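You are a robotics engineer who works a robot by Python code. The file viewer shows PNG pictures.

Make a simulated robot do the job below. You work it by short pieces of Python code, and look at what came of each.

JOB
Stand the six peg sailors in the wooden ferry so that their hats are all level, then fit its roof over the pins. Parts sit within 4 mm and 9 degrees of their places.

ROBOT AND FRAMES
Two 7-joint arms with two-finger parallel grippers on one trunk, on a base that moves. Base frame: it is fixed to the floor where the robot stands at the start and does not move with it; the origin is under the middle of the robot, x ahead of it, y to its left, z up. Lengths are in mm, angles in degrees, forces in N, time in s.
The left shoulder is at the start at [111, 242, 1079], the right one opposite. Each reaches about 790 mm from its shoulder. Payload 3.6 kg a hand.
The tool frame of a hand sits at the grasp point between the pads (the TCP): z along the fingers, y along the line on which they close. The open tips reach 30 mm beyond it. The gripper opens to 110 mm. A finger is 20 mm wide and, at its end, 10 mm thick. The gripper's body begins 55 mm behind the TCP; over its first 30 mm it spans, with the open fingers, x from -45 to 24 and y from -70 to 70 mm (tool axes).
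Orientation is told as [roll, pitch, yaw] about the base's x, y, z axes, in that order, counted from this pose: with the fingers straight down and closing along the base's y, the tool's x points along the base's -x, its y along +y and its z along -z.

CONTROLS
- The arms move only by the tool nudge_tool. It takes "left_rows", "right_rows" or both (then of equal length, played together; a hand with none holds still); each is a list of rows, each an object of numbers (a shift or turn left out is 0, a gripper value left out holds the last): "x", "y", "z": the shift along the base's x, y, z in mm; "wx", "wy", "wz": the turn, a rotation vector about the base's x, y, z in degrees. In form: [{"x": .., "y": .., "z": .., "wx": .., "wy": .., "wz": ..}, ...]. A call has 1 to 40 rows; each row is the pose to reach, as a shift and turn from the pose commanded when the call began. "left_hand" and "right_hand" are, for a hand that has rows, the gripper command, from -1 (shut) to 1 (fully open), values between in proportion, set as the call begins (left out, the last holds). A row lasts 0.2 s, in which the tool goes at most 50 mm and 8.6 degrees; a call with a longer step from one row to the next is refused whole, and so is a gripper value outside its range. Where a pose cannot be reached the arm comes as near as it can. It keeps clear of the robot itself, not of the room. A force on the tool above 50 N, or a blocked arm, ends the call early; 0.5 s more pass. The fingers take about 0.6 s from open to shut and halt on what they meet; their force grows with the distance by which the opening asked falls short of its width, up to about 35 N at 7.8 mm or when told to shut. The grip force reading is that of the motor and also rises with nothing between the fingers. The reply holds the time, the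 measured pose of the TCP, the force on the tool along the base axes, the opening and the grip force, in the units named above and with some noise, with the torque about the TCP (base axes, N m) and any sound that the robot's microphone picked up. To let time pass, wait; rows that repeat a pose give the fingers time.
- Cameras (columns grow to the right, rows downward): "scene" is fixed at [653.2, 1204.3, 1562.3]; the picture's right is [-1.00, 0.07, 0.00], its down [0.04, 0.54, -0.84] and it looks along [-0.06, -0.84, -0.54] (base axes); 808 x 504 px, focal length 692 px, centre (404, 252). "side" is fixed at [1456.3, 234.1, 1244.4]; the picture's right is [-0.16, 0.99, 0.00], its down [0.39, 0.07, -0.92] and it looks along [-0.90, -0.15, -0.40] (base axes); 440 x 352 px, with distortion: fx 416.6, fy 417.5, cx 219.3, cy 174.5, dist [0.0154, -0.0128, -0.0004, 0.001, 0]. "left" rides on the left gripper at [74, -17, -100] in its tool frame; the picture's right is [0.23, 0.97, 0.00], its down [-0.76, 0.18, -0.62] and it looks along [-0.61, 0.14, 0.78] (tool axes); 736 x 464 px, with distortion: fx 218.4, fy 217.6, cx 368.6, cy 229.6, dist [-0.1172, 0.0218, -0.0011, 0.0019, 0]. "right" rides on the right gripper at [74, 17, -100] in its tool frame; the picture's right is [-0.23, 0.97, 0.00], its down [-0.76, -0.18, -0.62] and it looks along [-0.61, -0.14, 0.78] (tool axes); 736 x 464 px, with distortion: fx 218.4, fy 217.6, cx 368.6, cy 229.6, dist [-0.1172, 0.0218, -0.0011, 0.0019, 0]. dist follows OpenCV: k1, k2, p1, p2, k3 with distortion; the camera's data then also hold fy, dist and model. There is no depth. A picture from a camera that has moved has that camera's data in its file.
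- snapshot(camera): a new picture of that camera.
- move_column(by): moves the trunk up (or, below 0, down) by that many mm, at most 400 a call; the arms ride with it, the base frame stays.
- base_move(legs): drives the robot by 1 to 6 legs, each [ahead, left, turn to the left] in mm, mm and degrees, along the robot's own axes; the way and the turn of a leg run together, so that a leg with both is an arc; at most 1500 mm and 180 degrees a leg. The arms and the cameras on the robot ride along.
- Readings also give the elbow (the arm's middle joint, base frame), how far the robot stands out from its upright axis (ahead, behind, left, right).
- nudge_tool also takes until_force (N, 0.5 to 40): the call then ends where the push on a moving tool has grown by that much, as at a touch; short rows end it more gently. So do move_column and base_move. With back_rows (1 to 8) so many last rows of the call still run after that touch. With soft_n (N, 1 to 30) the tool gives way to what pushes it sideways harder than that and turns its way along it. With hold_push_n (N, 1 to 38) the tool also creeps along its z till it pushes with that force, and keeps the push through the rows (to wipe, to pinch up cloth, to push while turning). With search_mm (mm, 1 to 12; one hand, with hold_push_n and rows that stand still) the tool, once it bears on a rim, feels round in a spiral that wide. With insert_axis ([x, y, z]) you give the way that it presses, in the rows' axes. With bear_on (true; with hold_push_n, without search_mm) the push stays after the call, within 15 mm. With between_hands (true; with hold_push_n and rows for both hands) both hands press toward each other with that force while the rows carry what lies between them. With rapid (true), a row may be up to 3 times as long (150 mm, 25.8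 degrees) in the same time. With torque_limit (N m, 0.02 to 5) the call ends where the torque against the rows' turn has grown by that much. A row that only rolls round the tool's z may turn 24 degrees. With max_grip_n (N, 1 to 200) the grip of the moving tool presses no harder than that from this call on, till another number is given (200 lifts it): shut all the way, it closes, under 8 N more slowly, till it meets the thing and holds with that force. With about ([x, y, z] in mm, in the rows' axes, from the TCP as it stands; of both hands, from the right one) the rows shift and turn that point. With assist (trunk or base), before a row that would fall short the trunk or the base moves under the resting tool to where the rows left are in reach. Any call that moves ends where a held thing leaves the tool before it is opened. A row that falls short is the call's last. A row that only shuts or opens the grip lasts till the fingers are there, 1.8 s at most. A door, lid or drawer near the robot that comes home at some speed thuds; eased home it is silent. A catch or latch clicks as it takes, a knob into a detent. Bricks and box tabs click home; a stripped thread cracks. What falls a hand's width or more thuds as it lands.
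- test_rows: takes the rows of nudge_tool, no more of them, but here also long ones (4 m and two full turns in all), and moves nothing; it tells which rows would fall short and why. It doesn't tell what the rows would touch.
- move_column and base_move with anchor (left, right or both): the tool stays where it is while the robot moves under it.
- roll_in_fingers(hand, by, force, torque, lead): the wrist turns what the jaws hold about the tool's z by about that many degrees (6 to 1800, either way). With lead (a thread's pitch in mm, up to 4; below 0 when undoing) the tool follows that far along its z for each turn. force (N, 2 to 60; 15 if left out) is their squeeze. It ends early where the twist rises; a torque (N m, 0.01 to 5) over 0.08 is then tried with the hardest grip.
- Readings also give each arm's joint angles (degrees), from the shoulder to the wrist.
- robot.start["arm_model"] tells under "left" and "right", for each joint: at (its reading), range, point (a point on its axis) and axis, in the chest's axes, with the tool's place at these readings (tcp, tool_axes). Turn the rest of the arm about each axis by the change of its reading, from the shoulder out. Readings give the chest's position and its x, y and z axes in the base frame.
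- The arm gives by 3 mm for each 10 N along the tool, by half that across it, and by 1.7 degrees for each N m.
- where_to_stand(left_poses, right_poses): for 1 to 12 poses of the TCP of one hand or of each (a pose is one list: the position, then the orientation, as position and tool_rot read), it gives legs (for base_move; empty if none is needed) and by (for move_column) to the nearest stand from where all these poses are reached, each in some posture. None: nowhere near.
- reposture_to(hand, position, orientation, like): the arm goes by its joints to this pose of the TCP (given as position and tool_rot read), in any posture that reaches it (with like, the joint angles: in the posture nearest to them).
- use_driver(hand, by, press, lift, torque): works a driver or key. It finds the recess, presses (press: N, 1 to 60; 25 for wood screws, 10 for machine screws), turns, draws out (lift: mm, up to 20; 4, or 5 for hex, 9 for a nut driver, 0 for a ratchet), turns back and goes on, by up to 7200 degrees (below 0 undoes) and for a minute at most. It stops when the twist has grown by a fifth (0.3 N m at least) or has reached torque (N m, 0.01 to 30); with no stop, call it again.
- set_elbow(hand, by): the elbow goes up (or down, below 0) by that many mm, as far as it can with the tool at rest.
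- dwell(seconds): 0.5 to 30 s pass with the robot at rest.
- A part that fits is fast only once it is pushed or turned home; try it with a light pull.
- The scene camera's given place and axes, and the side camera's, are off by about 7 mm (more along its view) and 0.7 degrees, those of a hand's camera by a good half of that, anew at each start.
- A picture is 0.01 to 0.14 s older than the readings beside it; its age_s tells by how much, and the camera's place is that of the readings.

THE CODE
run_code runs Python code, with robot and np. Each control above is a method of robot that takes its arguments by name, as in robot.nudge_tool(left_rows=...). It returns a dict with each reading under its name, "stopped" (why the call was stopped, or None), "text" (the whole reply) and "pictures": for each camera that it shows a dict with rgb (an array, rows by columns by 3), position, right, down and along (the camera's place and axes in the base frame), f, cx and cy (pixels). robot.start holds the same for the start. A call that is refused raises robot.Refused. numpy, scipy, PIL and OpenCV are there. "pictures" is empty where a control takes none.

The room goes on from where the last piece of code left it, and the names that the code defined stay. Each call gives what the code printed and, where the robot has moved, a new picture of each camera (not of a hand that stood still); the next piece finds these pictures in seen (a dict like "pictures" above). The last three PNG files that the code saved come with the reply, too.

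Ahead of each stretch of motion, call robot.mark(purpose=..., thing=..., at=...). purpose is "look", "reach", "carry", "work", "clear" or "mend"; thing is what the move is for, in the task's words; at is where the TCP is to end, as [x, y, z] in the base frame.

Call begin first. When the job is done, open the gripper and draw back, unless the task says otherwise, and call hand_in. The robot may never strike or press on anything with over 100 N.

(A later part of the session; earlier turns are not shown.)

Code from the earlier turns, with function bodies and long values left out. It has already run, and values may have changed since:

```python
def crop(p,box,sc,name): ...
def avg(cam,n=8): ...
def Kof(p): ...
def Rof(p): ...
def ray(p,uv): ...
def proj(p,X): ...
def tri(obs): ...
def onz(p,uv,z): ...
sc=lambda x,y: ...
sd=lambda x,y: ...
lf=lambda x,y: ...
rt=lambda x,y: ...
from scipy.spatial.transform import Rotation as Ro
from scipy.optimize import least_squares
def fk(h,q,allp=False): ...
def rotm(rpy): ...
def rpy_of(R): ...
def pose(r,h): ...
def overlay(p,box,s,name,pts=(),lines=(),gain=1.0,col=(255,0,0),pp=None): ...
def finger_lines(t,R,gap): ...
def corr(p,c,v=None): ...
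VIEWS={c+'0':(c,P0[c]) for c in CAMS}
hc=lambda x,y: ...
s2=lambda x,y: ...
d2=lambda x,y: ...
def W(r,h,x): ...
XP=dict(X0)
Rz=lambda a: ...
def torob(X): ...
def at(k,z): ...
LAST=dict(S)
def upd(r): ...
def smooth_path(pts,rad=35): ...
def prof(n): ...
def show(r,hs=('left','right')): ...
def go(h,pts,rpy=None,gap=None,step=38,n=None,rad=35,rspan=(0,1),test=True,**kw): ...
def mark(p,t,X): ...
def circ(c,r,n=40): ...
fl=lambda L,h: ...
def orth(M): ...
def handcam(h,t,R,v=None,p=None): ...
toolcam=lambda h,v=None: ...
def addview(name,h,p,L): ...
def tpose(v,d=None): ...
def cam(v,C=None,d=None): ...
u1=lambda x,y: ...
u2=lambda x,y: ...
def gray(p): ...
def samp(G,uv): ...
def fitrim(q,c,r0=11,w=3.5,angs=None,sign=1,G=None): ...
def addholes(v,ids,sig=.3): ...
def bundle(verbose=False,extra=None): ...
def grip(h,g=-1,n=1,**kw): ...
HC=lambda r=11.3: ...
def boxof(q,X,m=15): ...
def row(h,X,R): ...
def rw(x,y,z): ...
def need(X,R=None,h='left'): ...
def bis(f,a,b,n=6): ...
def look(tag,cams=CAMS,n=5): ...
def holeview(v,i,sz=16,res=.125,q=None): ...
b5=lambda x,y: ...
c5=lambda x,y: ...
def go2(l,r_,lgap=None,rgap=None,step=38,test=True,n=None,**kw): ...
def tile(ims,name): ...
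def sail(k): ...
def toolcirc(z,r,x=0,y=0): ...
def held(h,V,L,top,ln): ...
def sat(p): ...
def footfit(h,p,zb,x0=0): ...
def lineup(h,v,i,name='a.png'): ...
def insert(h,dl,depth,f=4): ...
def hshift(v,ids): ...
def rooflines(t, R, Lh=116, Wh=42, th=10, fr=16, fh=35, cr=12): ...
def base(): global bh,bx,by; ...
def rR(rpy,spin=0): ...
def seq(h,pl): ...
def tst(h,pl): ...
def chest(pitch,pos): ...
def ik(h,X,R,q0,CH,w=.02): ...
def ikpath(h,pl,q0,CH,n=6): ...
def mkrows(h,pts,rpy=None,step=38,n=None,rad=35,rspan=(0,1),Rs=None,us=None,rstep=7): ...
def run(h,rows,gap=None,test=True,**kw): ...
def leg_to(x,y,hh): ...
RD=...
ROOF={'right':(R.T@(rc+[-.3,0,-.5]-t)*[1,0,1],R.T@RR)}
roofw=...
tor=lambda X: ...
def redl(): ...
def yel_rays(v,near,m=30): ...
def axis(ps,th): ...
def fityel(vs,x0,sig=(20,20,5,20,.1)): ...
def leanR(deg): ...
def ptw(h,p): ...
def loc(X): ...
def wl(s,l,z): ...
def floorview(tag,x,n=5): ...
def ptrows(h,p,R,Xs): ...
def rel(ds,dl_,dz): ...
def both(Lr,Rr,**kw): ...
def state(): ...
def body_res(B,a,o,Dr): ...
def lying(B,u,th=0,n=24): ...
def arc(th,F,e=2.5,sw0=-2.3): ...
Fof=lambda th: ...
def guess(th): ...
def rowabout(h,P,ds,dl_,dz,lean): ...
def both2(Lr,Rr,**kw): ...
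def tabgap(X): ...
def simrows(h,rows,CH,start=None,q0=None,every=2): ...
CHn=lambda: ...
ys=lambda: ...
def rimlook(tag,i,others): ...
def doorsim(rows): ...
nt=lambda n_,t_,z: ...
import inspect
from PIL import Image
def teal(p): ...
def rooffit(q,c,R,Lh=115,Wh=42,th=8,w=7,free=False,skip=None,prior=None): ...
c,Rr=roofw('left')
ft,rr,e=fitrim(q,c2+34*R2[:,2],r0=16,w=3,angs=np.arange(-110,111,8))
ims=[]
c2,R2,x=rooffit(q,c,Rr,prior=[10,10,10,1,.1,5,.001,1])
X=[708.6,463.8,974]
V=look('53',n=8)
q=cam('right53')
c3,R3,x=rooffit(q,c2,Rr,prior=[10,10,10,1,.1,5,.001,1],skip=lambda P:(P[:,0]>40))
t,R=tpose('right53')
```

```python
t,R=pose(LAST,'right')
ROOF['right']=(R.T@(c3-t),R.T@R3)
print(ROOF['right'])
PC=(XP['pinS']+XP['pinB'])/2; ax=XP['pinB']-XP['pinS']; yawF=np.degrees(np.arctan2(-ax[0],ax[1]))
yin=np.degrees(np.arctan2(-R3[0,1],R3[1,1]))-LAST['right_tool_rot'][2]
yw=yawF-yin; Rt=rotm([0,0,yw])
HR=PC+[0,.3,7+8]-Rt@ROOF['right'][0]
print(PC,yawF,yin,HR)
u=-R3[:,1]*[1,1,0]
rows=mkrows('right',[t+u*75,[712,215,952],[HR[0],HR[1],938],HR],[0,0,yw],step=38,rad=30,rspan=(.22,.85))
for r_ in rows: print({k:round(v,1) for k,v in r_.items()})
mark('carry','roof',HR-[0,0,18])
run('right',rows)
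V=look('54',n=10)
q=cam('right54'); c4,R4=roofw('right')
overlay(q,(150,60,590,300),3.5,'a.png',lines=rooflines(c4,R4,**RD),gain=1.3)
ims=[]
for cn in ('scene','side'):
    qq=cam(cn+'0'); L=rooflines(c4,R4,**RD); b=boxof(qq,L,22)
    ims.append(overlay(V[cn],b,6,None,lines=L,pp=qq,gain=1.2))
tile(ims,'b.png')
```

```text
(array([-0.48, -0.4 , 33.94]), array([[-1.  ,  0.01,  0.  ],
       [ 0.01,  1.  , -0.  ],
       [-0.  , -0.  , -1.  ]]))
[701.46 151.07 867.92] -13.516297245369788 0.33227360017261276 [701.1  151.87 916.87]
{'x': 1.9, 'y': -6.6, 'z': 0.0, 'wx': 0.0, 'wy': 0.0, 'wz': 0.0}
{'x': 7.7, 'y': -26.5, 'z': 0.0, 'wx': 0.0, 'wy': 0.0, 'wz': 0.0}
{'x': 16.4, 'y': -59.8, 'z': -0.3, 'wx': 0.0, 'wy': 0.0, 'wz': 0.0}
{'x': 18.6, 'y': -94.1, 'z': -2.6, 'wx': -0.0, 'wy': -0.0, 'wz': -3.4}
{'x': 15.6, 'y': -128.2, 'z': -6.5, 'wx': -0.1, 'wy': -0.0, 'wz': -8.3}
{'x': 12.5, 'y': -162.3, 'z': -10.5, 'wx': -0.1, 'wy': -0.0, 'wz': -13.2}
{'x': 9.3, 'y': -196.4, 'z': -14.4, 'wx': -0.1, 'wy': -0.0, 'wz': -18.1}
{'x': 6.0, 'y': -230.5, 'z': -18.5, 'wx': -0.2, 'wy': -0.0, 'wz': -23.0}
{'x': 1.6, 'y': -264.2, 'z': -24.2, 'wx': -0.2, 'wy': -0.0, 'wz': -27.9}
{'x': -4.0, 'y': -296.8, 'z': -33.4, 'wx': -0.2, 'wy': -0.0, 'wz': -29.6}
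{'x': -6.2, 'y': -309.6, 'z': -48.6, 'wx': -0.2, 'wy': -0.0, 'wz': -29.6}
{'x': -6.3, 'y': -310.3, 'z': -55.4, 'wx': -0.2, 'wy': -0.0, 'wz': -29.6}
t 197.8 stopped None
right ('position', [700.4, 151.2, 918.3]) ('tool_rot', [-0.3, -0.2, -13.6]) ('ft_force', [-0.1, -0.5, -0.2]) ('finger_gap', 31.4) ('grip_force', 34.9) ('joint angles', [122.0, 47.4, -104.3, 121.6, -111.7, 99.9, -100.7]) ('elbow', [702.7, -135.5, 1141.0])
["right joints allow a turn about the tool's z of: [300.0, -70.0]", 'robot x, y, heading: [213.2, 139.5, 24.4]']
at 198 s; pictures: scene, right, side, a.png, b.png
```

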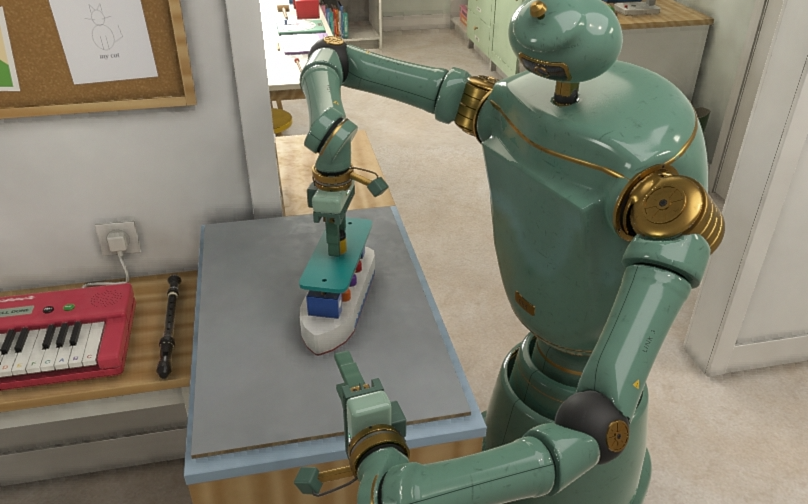

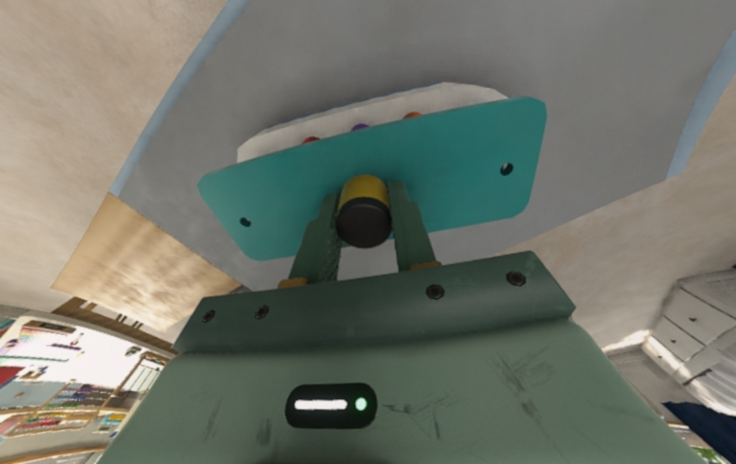

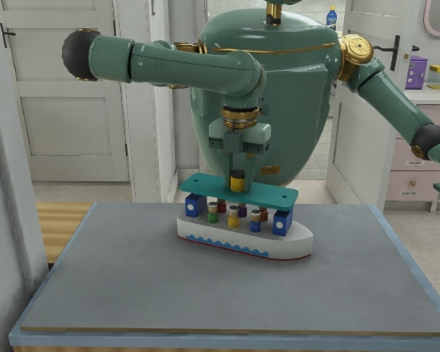

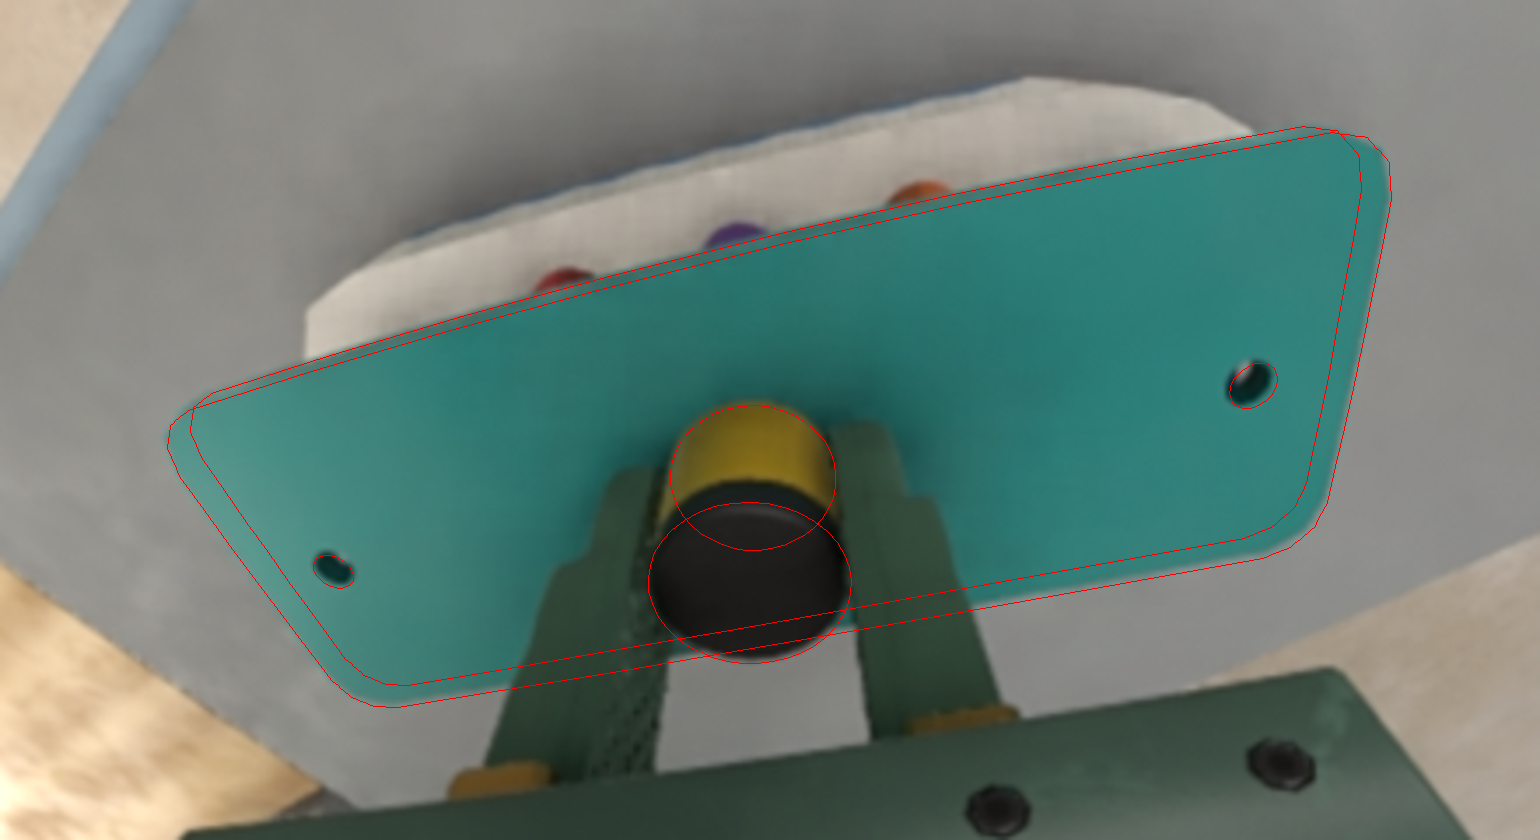

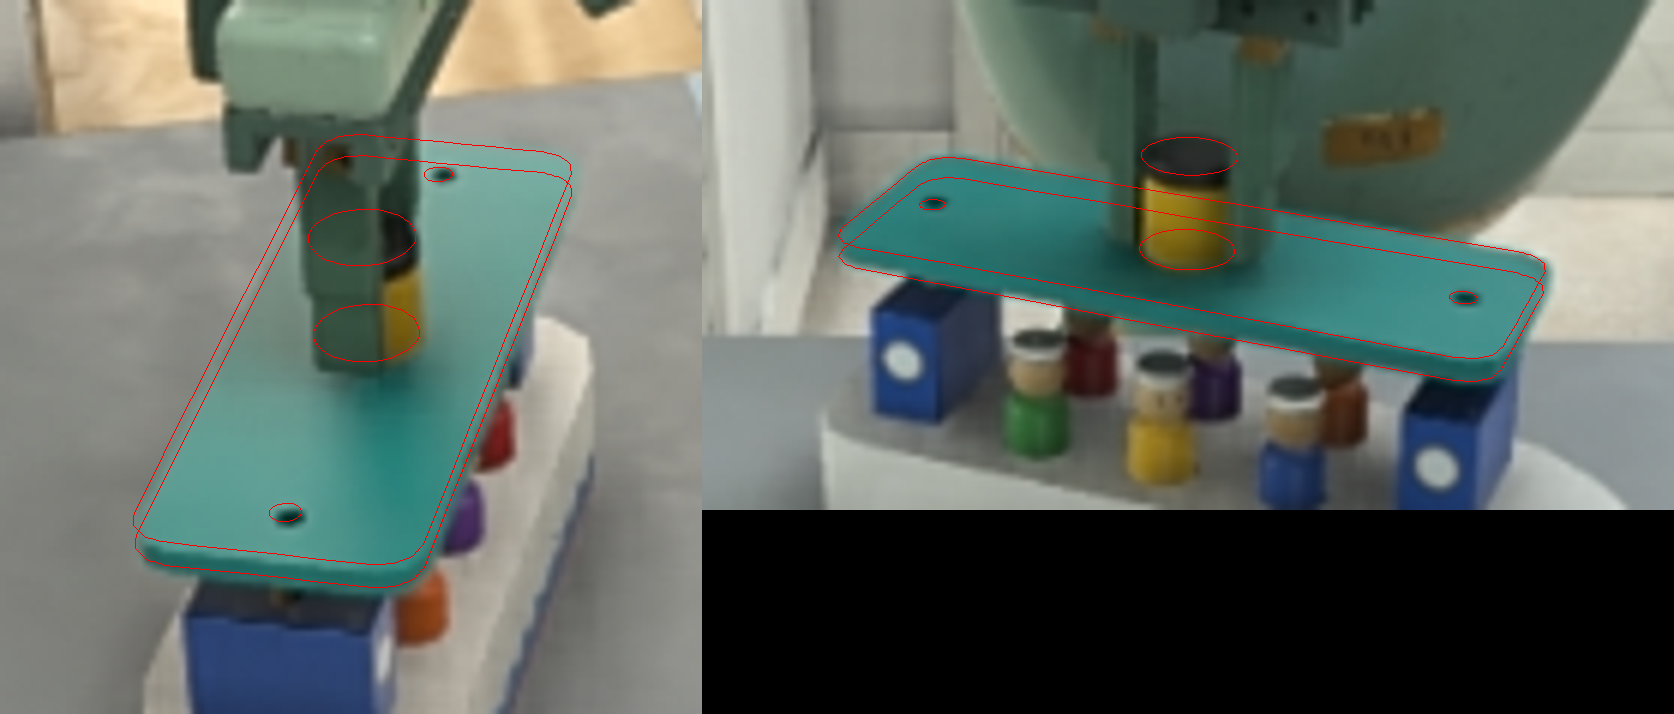

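```python
RF=Rz(yawF); 
def FW(u,v,z): return np.stack([PC[0]+RF[0,0]*u+RF[0,1]*v,PC[1]+RF[1,0]*u+RF[1,1]*v,z+0*u],-1)
def rect(q,z,ur=(-70,10),vr=(-150,160),s=5,img=None,gain=1.3):
    U,Vv=np.meshgrid(np.arange(ur[0],ur[1],1/s)+.5/s,np.arange(vr[0],vr[1],1/s)+.5/s,indexing='ij')
    uv=proj(q,FW(U,Vv,z).reshape(-1,3)); A=q['rgbf'] if img is None else img
    return np.stack([samp(A[...,k],uv).reshape(U.shape) for k in range(3)],-1)*gain
from PIL import ImageDraw
def gridim(A,ur,vr,s,us,vs):
    im=Image.fromarray(np.clip(A,0,255).astype(np.uint8)); d=ImageDraw.Draw(im)
    for u in us: d.line([(0,(u-ur[0])*s),(im.width,(u-ur[0])*s)],fill=(255,0,0))
    for v in vs: d.line([((v-vr[0])*s,0),((v-vr[0])*s,im.height)],fill=(255,0,0))
    return im
print(RF,list(VIEWS.keys()))
ims=[gridim(rect(cam(v),812.8),(-70,10),(-150,160),5,[-55,-33.5],[-130,-46,0,46,120]) for v in ('right46','right48','right54')]
im=Image.new('RGB',(1550,1200)); [im.paste(a,(0,400*i)) for i,a in enumerate(ims)]; im.save('a.png')
ims=[]
for v,z in (('right46',867.9),('right48',867.9),('right54',c4[2])):
    ims.append([gridim(rect(cam(v),z,(-12,12),(vv-15,vv+15),16,gain=1.6),(-12,12),(vv-15,vv+15),16,[0],[vv]) for vv in (-95.5,95.5)])
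im=Image.new('RGB',(980,384*3+20)); [im.paste(a,(490*j,390*i)) for i,r_ in enumerate(ims) for j,a in enumerate(r_)]; im.save('b.png')
```

```text
[[ 0.97  0.23  0.  ]
 [-0.23  0.97 -0.  ]
 [-0.    0.    1.  ]] ['scene0', 'side0', 'left0', 'right0', 'left1', 'left2', 'left3', 'left4', 'right4', 'left5', 'right5', 'left6', 'right6', 'left7', 'right7', 'left8', 'left9', 'left10', 'left11', 'right11', 'left12', 'right12', 'left13', 'right14', 'left15', 'right15', 'left16', 'right16', 'right17', 'left18', 'right18', 'right19', 'left20', 'right20', 'left21', 'right21', 'left22', 'right22', 'left23', 'right23', 'left24', 'right24', 'left25', 'right25', 'left26', 'right26', 'left27', 'right27', 'left28', 'right28', 'left29', 'right29', 'left30', 'right30', 'right31', 'right33', 'right34', 'right35', 'right36', 'right37', 'right38', 'right39', 'right40', 'right41', 'right42', 'right43', 'right44', 'right45', 'right46', 'right47', 'right48', 'right49', 'right50', 'left51', 'right51', 'left52', 'right52', 'left53', 'right53', 'left54', 'right54']
at 198 s; pictures: a.png, b.png
```

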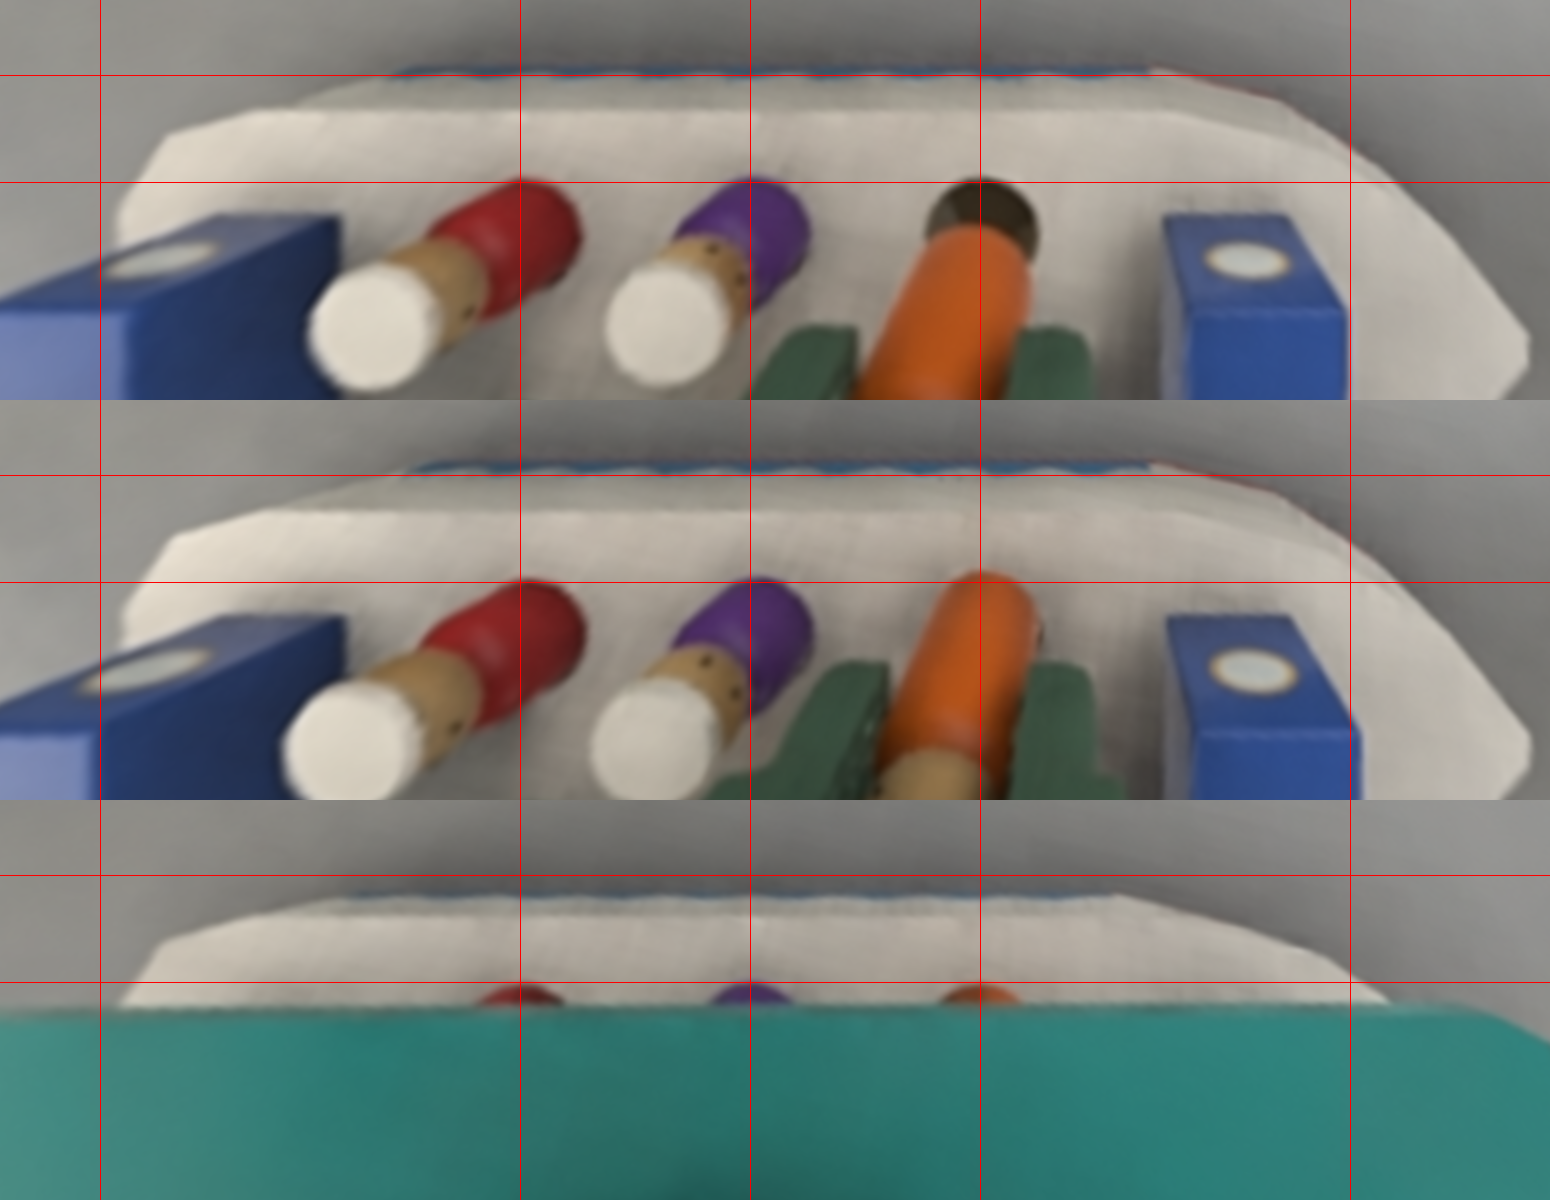

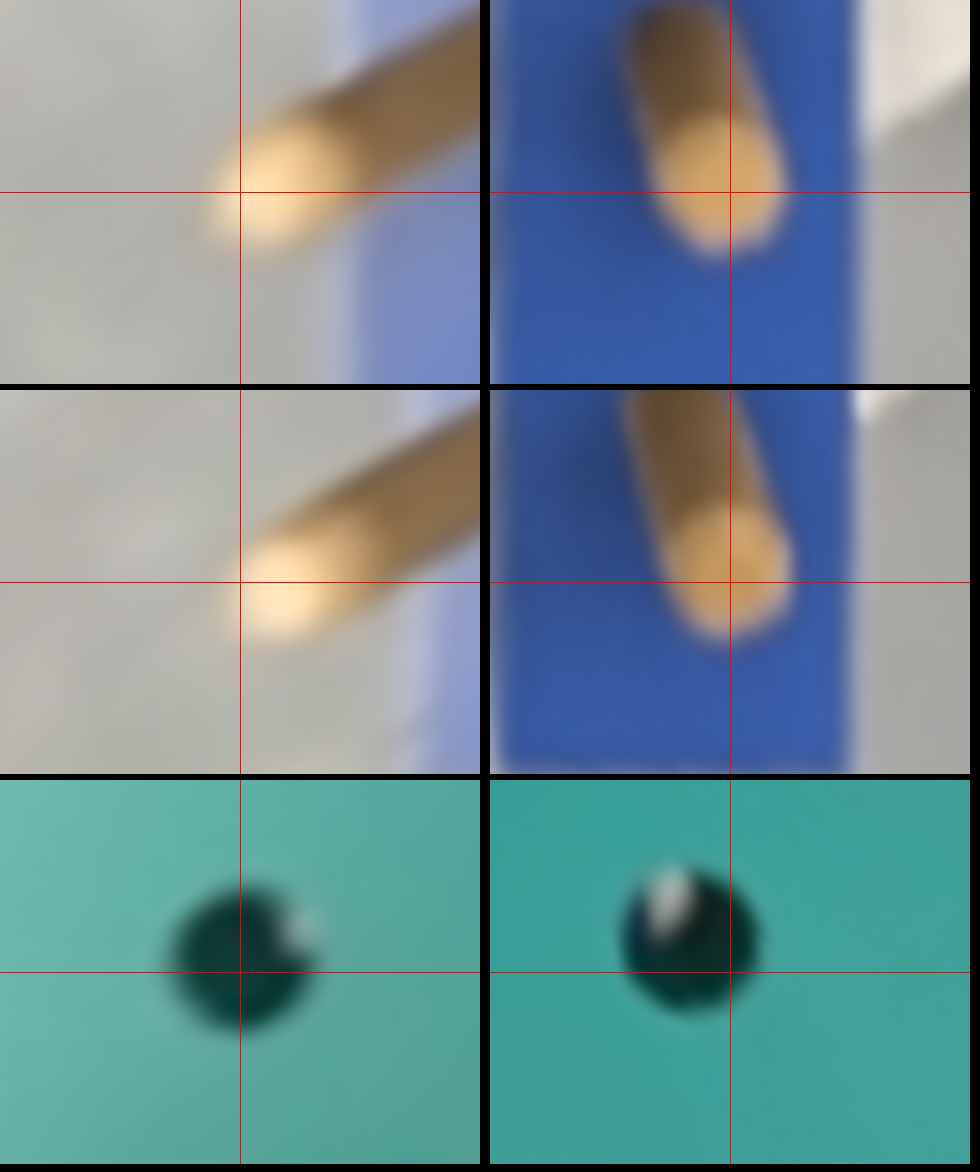

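```python
def edgeat(q,p0,p1,n=12,w=3,z=812.8):
    p0=np.array(p0,float);p1=np.array(p1,float); d=(p1-p0)/np.linalg.norm(p1-p0); N=np.array([d[1],-d[0]])
    P=np.linspace(p0,p1,n); rs=np.arange(-w,w,.05); Q=P[:,None]+N*rs[None,:,None]
    I=samp(gray(q),proj(q,FW(Q[...,0],Q[...,1],z).reshape(-1,3))).reshape(n,-1).mean(0); g=np.gradient(I); 
    from scipy.ndimage import gaussian_filter1d as gf
    return rs[gf(g,6).argmax()],N,P.mean(0)
SEG=[((-48,-92),(-48,-65)),((-48,-60),(-48,-20)),((-48,-20),(-48,20)),((-48,20),(-48,60)),((-43.8,-114),(-47,-102)),((-33,-123.5),(-41,-118.3)),((-36,121),(-31,129))]
def edges(v): return [edgeat(cam(v),a,b,w=2.5) for a,b in SEG]
for v in ('right46','right48','right49','right54'): print(v,np.array([e[0] for e in edges(v)]).round(2))
def inF(X): return RF.T@(X-PC)
def roofholes(v,z):
    q=cam(v); return [fitrim(q,FW(np.array(-1.),np.array(s*94.),z),r0=4.5,w=2.5,G=q['rgbf'][...,1],angs=np.arange(-120,121,10)+s*50) for s in (-1,1)]
for h_ in roofholes('right54',c4[2]): print('hole',inF(h_[0]),h_[1:])
# fixed cameras: dark hole centroids now, against the pins in earlier pictures
def blob(p,qq,X,r=4):
    u,v=proj(qq,[X])[0]; x0,y0=int(u)-r,int(v)-r; G=p['rgbf'][y0:y0+2*r+1,x0:x0+2*r+1,1]; W=np.clip(np.median(G)-G-8,0,None); yy,xx=np.mgrid[:2*r+1,:2*r+1]
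    return np.array([x0+.5+(W*xx).sum()/W.sum(),y0+.5+(W*yy).sum()/W.sum()])
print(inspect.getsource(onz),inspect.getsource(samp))
ims=[]
for cn in ('scene','side'):
    qq=cam(cn+'0')
    for s,k in ((-1,'pinS'),(1,'pinB')):
        uv=blob(V[cn],qq,c4+s*94*R4[:,1]); print(cn,k,uv.round(2),inF(onz(qq,uv,c4[2])),inF(onz(qq,uv,c4[2]-1)))
        Pn=FW(np.array(0.),np.array(s*94.),868); b=boxof(qq,[circ(Pn,4),circ(Pn-[0,0,12],4)],7)
        ims.append(overlay(qq,b,16,None,lines=[circ(Pn,3.7),circ(Pn-[0,0,12],3.7)],gain=1.4))
tile(ims,'a.png')
```

```text
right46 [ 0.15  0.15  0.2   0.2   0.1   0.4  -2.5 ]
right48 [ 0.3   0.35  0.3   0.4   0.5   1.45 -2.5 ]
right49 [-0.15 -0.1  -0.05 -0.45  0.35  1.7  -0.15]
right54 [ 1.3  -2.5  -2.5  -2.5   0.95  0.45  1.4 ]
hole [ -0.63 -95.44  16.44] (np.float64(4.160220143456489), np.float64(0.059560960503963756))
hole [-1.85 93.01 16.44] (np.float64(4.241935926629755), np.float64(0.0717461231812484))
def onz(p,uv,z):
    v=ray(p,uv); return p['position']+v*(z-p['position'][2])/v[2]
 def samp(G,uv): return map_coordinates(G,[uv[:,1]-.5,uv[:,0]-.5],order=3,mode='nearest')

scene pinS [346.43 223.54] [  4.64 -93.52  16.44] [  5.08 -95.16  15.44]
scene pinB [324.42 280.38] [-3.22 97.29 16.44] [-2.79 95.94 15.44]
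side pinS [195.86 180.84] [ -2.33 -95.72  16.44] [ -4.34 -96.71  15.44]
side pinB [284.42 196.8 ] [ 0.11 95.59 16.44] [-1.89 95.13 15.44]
at 198 s; pictures: a.png
```

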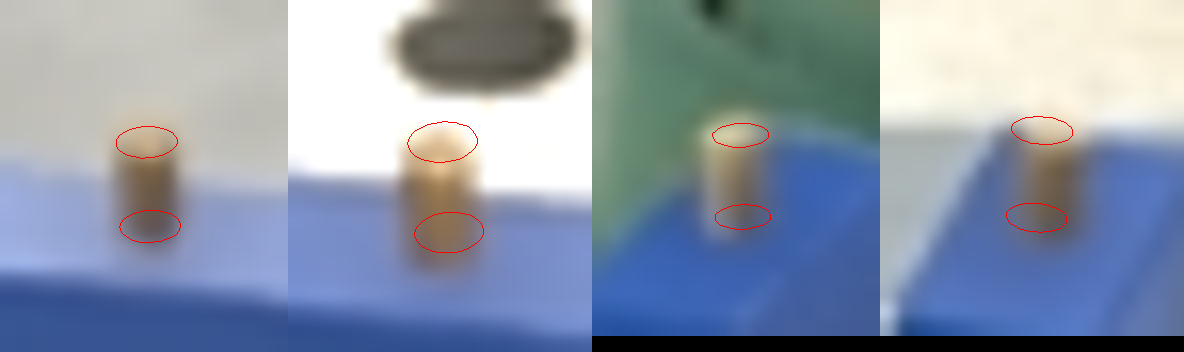

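```python
def lk(A,B,box):
    yy,xx=np.mgrid[box[1]:box[3],box[0]:box[2]]; uv=np.c_[xx.ravel()+.5,yy.ravel()+.5]; a=samp(A,uv)
    s=least_squares(lambda x:samp(B,uv+x[:2])*x[2]+x[3]-a,[0,0,1,0],loss='soft_l1',f_scale=4,diff_step=None); return s.x.round(2)
f=lambda p:p['rgbf'][...,2]-p['rgbf'][...,0]
print('side',[lk(f(cam('side0')),f(V['side']),b) for b in ((187,202,197,216),(275,219,286,234),(190,234,262,254))])
print('scene',[lk(f(cam('scene0')),f(V['scene']),b) for b in ((305,300,342,320),)],lk(gray(cam('scene0')),gray(V['scene']),(298,325,345,358)),lk(gray(cam('scene0')),gray(V['scene']),(366,244,380,275)))
SEG=[((-47,-92),(-47,-65)),((-47,-60),(-47,-20)),((-47,-20),(-47,20)),((-47,20),(-47,60))]
for v in ('right46','right54'): print(v,np.round([edgeat(cam(v),a,b,w=1.5)[0] for a,b in SEG],2))
qq=cam('scene0'); ims=[]
for s in (-1,1):
    Pn=FW(np.array(0.),np.array(s*95.),883.2); b=boxof(qq,[circ(Pn,4),circ(Pn-[0,0,27],4)],7)
    ims.append(overlay(V['scene'],b,20,None,lines=[circ(Pn,4.2),circ(Pn-[0,0,27],3.7)],pp=qq,gain=1.6))
tile(ims,'a.png')
```

```text
side [array([-0.1 , -0.07,  1.03, -0.57]), array([ 0.12, -0.12,  1.1 ,  0.44]), array([0.08, 0.  , 0.98, 0.66])]
scene [array([-0.07,  0.07,  1.08, -1.38])] [-0.04  0.07  0.98  2.3 ] [0.07 0.02 1.03 4.43]
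right46 [-0.9  -0.85 -0.85 -0.8 ]
right54 [0.3  0.3  0.3  0.25]
at 198 s; pictures: a.png
```

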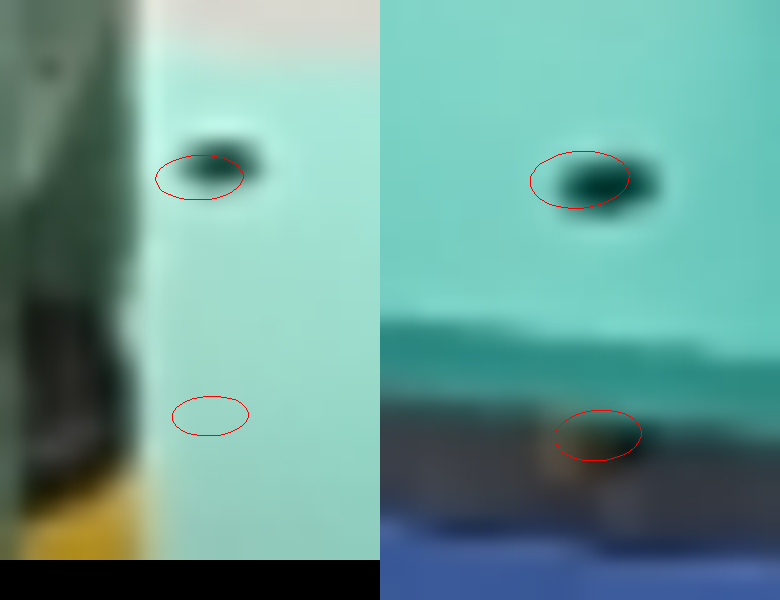

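```python
rows=[dict(x=2.3*a,y=.3*a,z=-5.5*b,wx=.35*a,wy=0.,wz=-.25*a) for a,b in ((.8,.5),(1,1))]
r=upd(robot.nudge_tool(right_rows=rows)); show(r,['right'])
def roofcheck(tag):
    global V
    V=look(tag,['scene','side','right'],n=10); v='right'+tag; c,R=roofw('right')
    du=np.array([edgeat(cam(v),a,b,w=1.8)[0] for a,b in SEG])+.85
    st=edgeat(cam(v),(-33,-123.5),(-41,-118.3),w=3)[0]-.4; dv=(st-.545*du[0])/.84
    H=[inF(h_[0]) for h_ in roofholes(v,c[2])]
    print('deck du',du.round(2),'dv',round(dv,2),'holes',H)
    print('right cam: need u S %.2f B %.2f  v %.2f'%(du[0]-.5-H[0][0],du[-1]-.5-H[1][0],.9+dv-(H[0][1]+H[1][1])/2))
    ims=[]
    for cn in ('scene','side'):
        qq=cam(cn+'0')
        for s,(pu,pv) in ((-1,(0,-95)),(1,(.4,95.3))):
            Pn=FW(np.array(float(pu)),np.array(float(pv)),c[2]-.5); uv=blob(V[cn],qq,Pn-[1,0,0],r=3 if cn=='side' or s>0 else 2)
            d=Pn-onz(qq,uv,Pn[2]); a=(Pn-qq['position'])[:2]; a/=np.linalg.norm(a); n_=np.array([-a[1],a[0]])
            print(cn,s,'need along',n_.round(2),round(d[:2]@n_,2),'depth',round(d[:2]@a,2))
            b=boxof(qq,[circ(Pn,4)],6); ims.append(overlay(V[cn],b,20,None,lines=[circ(Pn,4.2)],pp=qq,gain=1.4))
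    tile(ims,'a.png')
    tile([gridim(rect(cam(v),c[2],(-12,12),(vv-15,vv+15),16,gain=1.8),(-12,12),(vv-15,vv+15),16,[],[]) for vv in (-95,95)],'b.png')
roofcheck('55')
```

```text
t 198.4 stopped None
right ('position', [702.7, 151.9, 912.8]) ('tool_rot', [0.4, -0.1, -14.1]) ('ft_force', [0.7, -1.0, 0.3]) ('finger_gap', 31.4) ('grip_force', 34.8) ('joint angles', [121.2, 47.6, -104.4, 121.4, -112.2, 98.8, -100.1]) ('elbow', [703.7, -137.9, 1137.9])
["right joints allow a turn about the tool's z of: [300.0, -70.0]", 'robot x, y, heading: [213.2, 139.5, 24.4]']
deck du [0.35 0.4  0.45 0.5 ] dv -0.23 holes [array([ -0.14, -92.73,  10.93]), array([ 1.62, 95.3 , 10.93])]
right cam: need u S -0.01 B -1.62  v -0.61
scene -1 need along [1.   0.02] -0.18 depth 0.7
scene 1 need along [1.   0.07] -1.2 depth 0.55
side -1 need along [ 0.22 -0.98] 0.33 depth 0.51
side 1 need along [-0.01 -1.  ] 0.68 depth 1.28
at 198 s; pictures: scene, right, side, a.png, b.png
```

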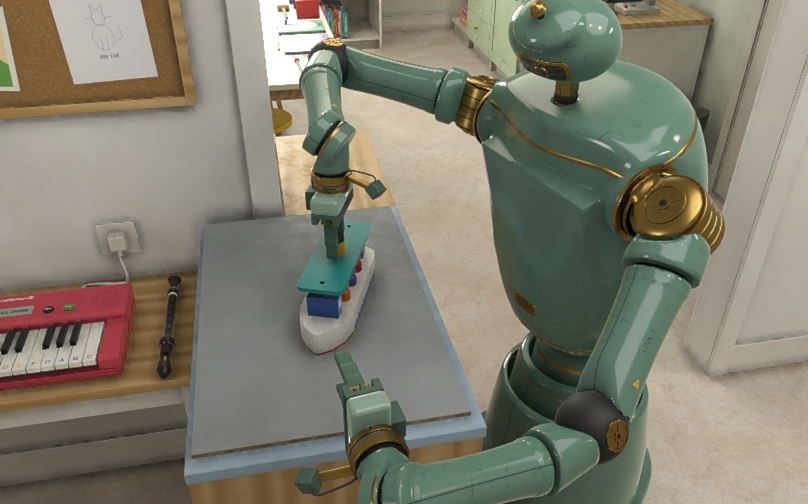

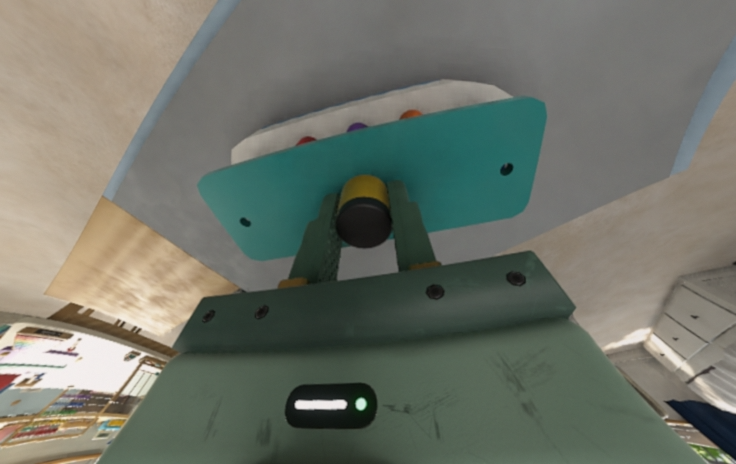

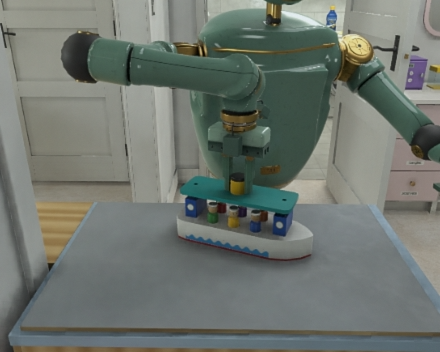

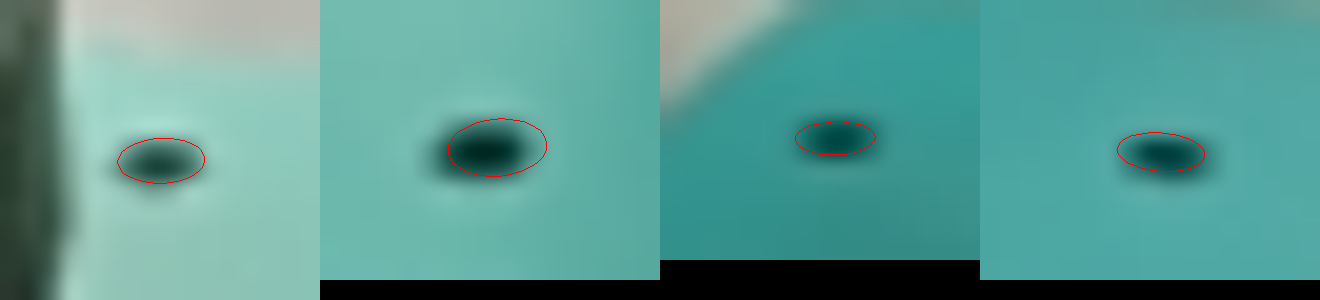

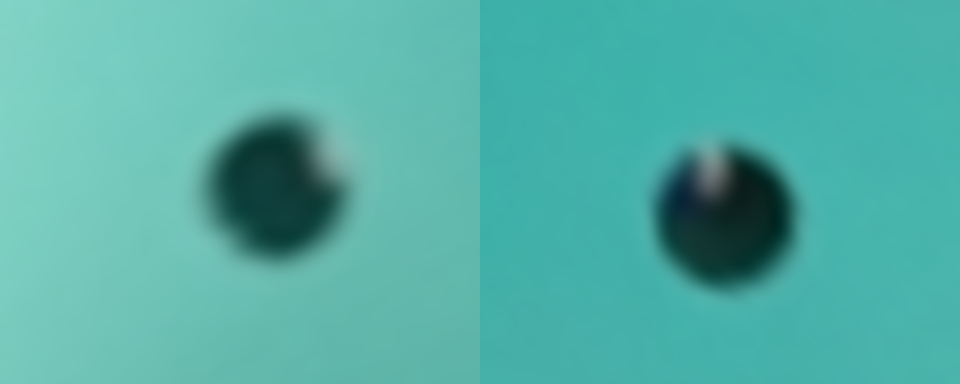

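```python
r=upd(robot.nudge_tool(right_rows=[dict(x=-.7,y=-.3,z=-1.2,wz=.3)])); show(r,['right'])
roofcheck('56')
```

```text
t 198.9 stopped None
right ('position', [702.3, 151.1, 911.3]) ('tool_rot', [0.2, -0.1, -13.5]) ('ft_force', [-0.5, -0.8, -0.3]) ('finger_gap', 31.4) ('grip_force', 34.9) ('joint angles', [121.0, 47.7, -104.6, 121.6, -112.4, 98.6, -100.5]) ('elbow', [699.5, -135.1, 1137.3])
["right joints allow a turn about the tool's z of: [300.0, -70.0]", 'robot x, y, heading: [213.2, 139.5, 24.4]']
deck du [0.9  0.85 0.8  0.75] dv -1.0 holes [array([  0.84, -94.02,   9.43]), array([ 0.26, 94.12,  9.43])]
right cam: need u S -0.44 B -0.01  v -0.15
scene -1 need along [1.   0.02] -0.36 depth 0.78
scene 1 need along [1.   0.07] 0.34 depth 0.7
side -1 need along [ 0.22 -0.98] -0.14 depth 0.61
side 1 need along [-0.01 -1.  ] 0.18 depth -0.3
at 199 s; pictures: scene, side, a.png, b.png
```

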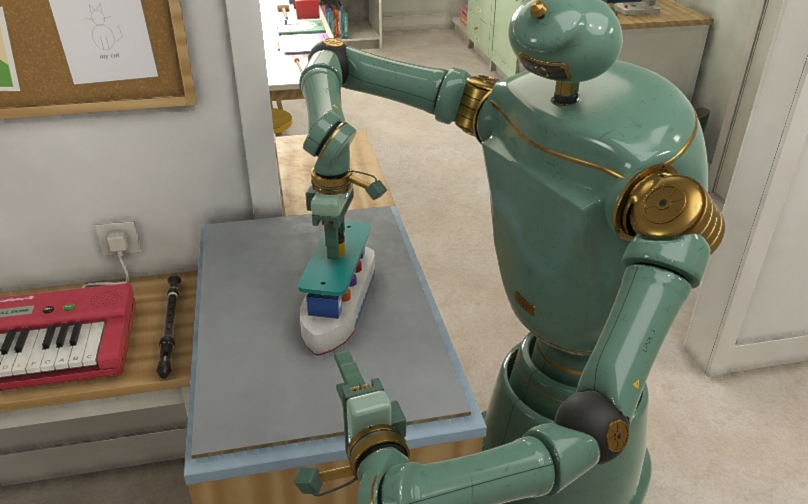

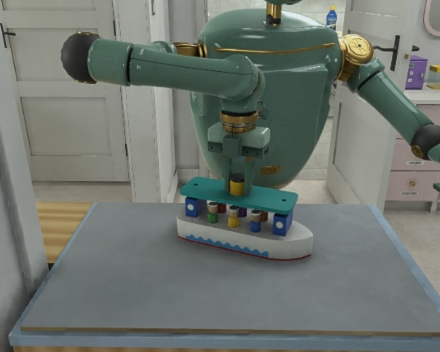

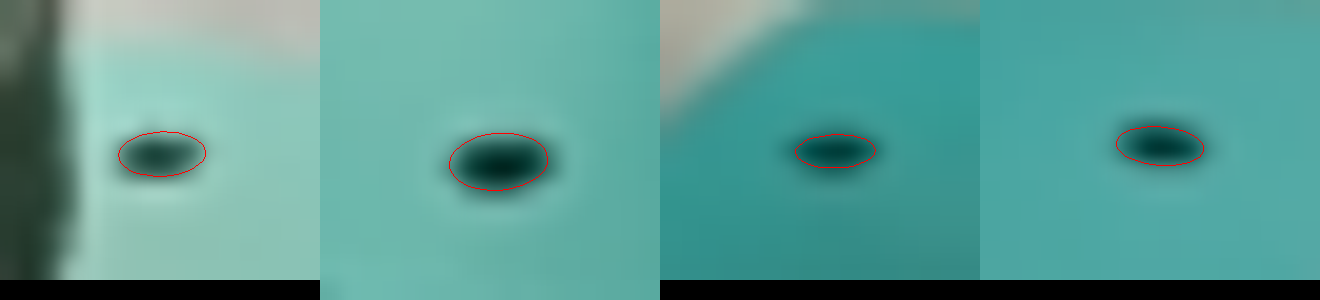

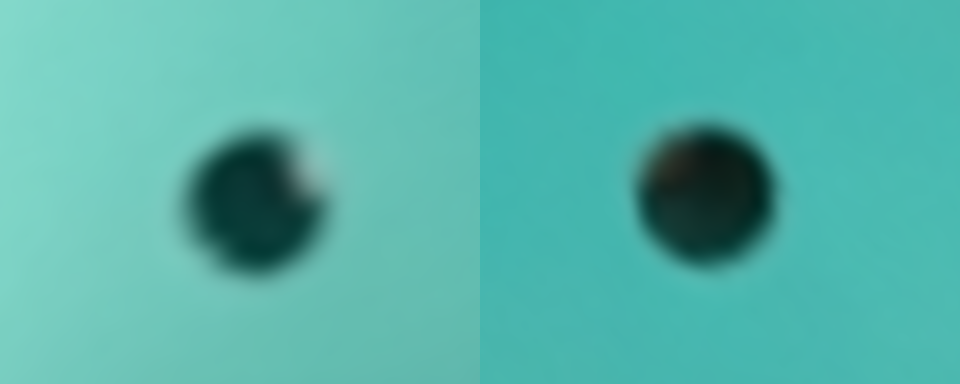

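```python
r=upd(robot.nudge_tool(right_rows=[dict(z=-float(z)) for z in (1.5,3,5,8,11,13,15,17)],until_force=5)); show(r,['right']); print(LAST['right_moment']); print(r['text'][-400:])
V=look('57',['scene','side','right'],n=10)
c4,R4=roofw('right'); print(c4)
overlay(cam('right57'),(170,60,590,300),3.5,'a.png',lines=rooflines(c4,R4,**RD)[:1],gain=1.3)
tile([overlay(V['scene'],(285,215,390,360),6,None,gain=1.2),overlay(V['side'],(170,165,320,265),7,None,gain=1.2)],'b.png')
```

```text
t 201.3 stopped stopped in row 8 (right hand): the force on the tool changed by as much as was asked; the commanded pose now lies on the row's line, as far along as the tool got
right ('position', [703.3, 153.0, 897.6]) ('tool_rot', [0.1, 0.0, -13.5]) ('ft_force', [-0.6, -1.0, 1.5]) ('finger_gap', 31.4) ('grip_force', 35.3) ('joint angles', [119.2, 47.5, -105.2, 121.3, -113.6, 97.2, -99.6]) ('elbow', [708.1, -136.8, 1130.1])
["right joints allow a turn about the tool's z of: [300.0, -70.0]", 'robot x, y, heading: [213.2, 139.5, 24.4]', "stopped in row 8 (right hand): the force on the tool changed by as much as was asked; the commanded pose now lies on the row's line, as far along as the tool got"]
[-0.01, 0.1, -0.02]
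down, up): [-197.0, 566.0]
robot x, y, heading: [213.2, 139.5, 24.4]
stands out: [710.0, 298.0, 432.0, 521.0]
chest position: [294.8, 177.9, 1084.0]
chest axes: [[0.8818, 0.3965, -0.2554], [-0.4101, 0.9121, 0.0], [0.2329, 0.1047, 0.9668]]
stopped in row 8 (right hand): the force on the tool changed by as much as was asked; the commanded pose now lies on the row's line, as far along as the tool got
[703.69 152.56 863.66]
at 201 s; pictures: scene, right, side, a.png, b.png
```

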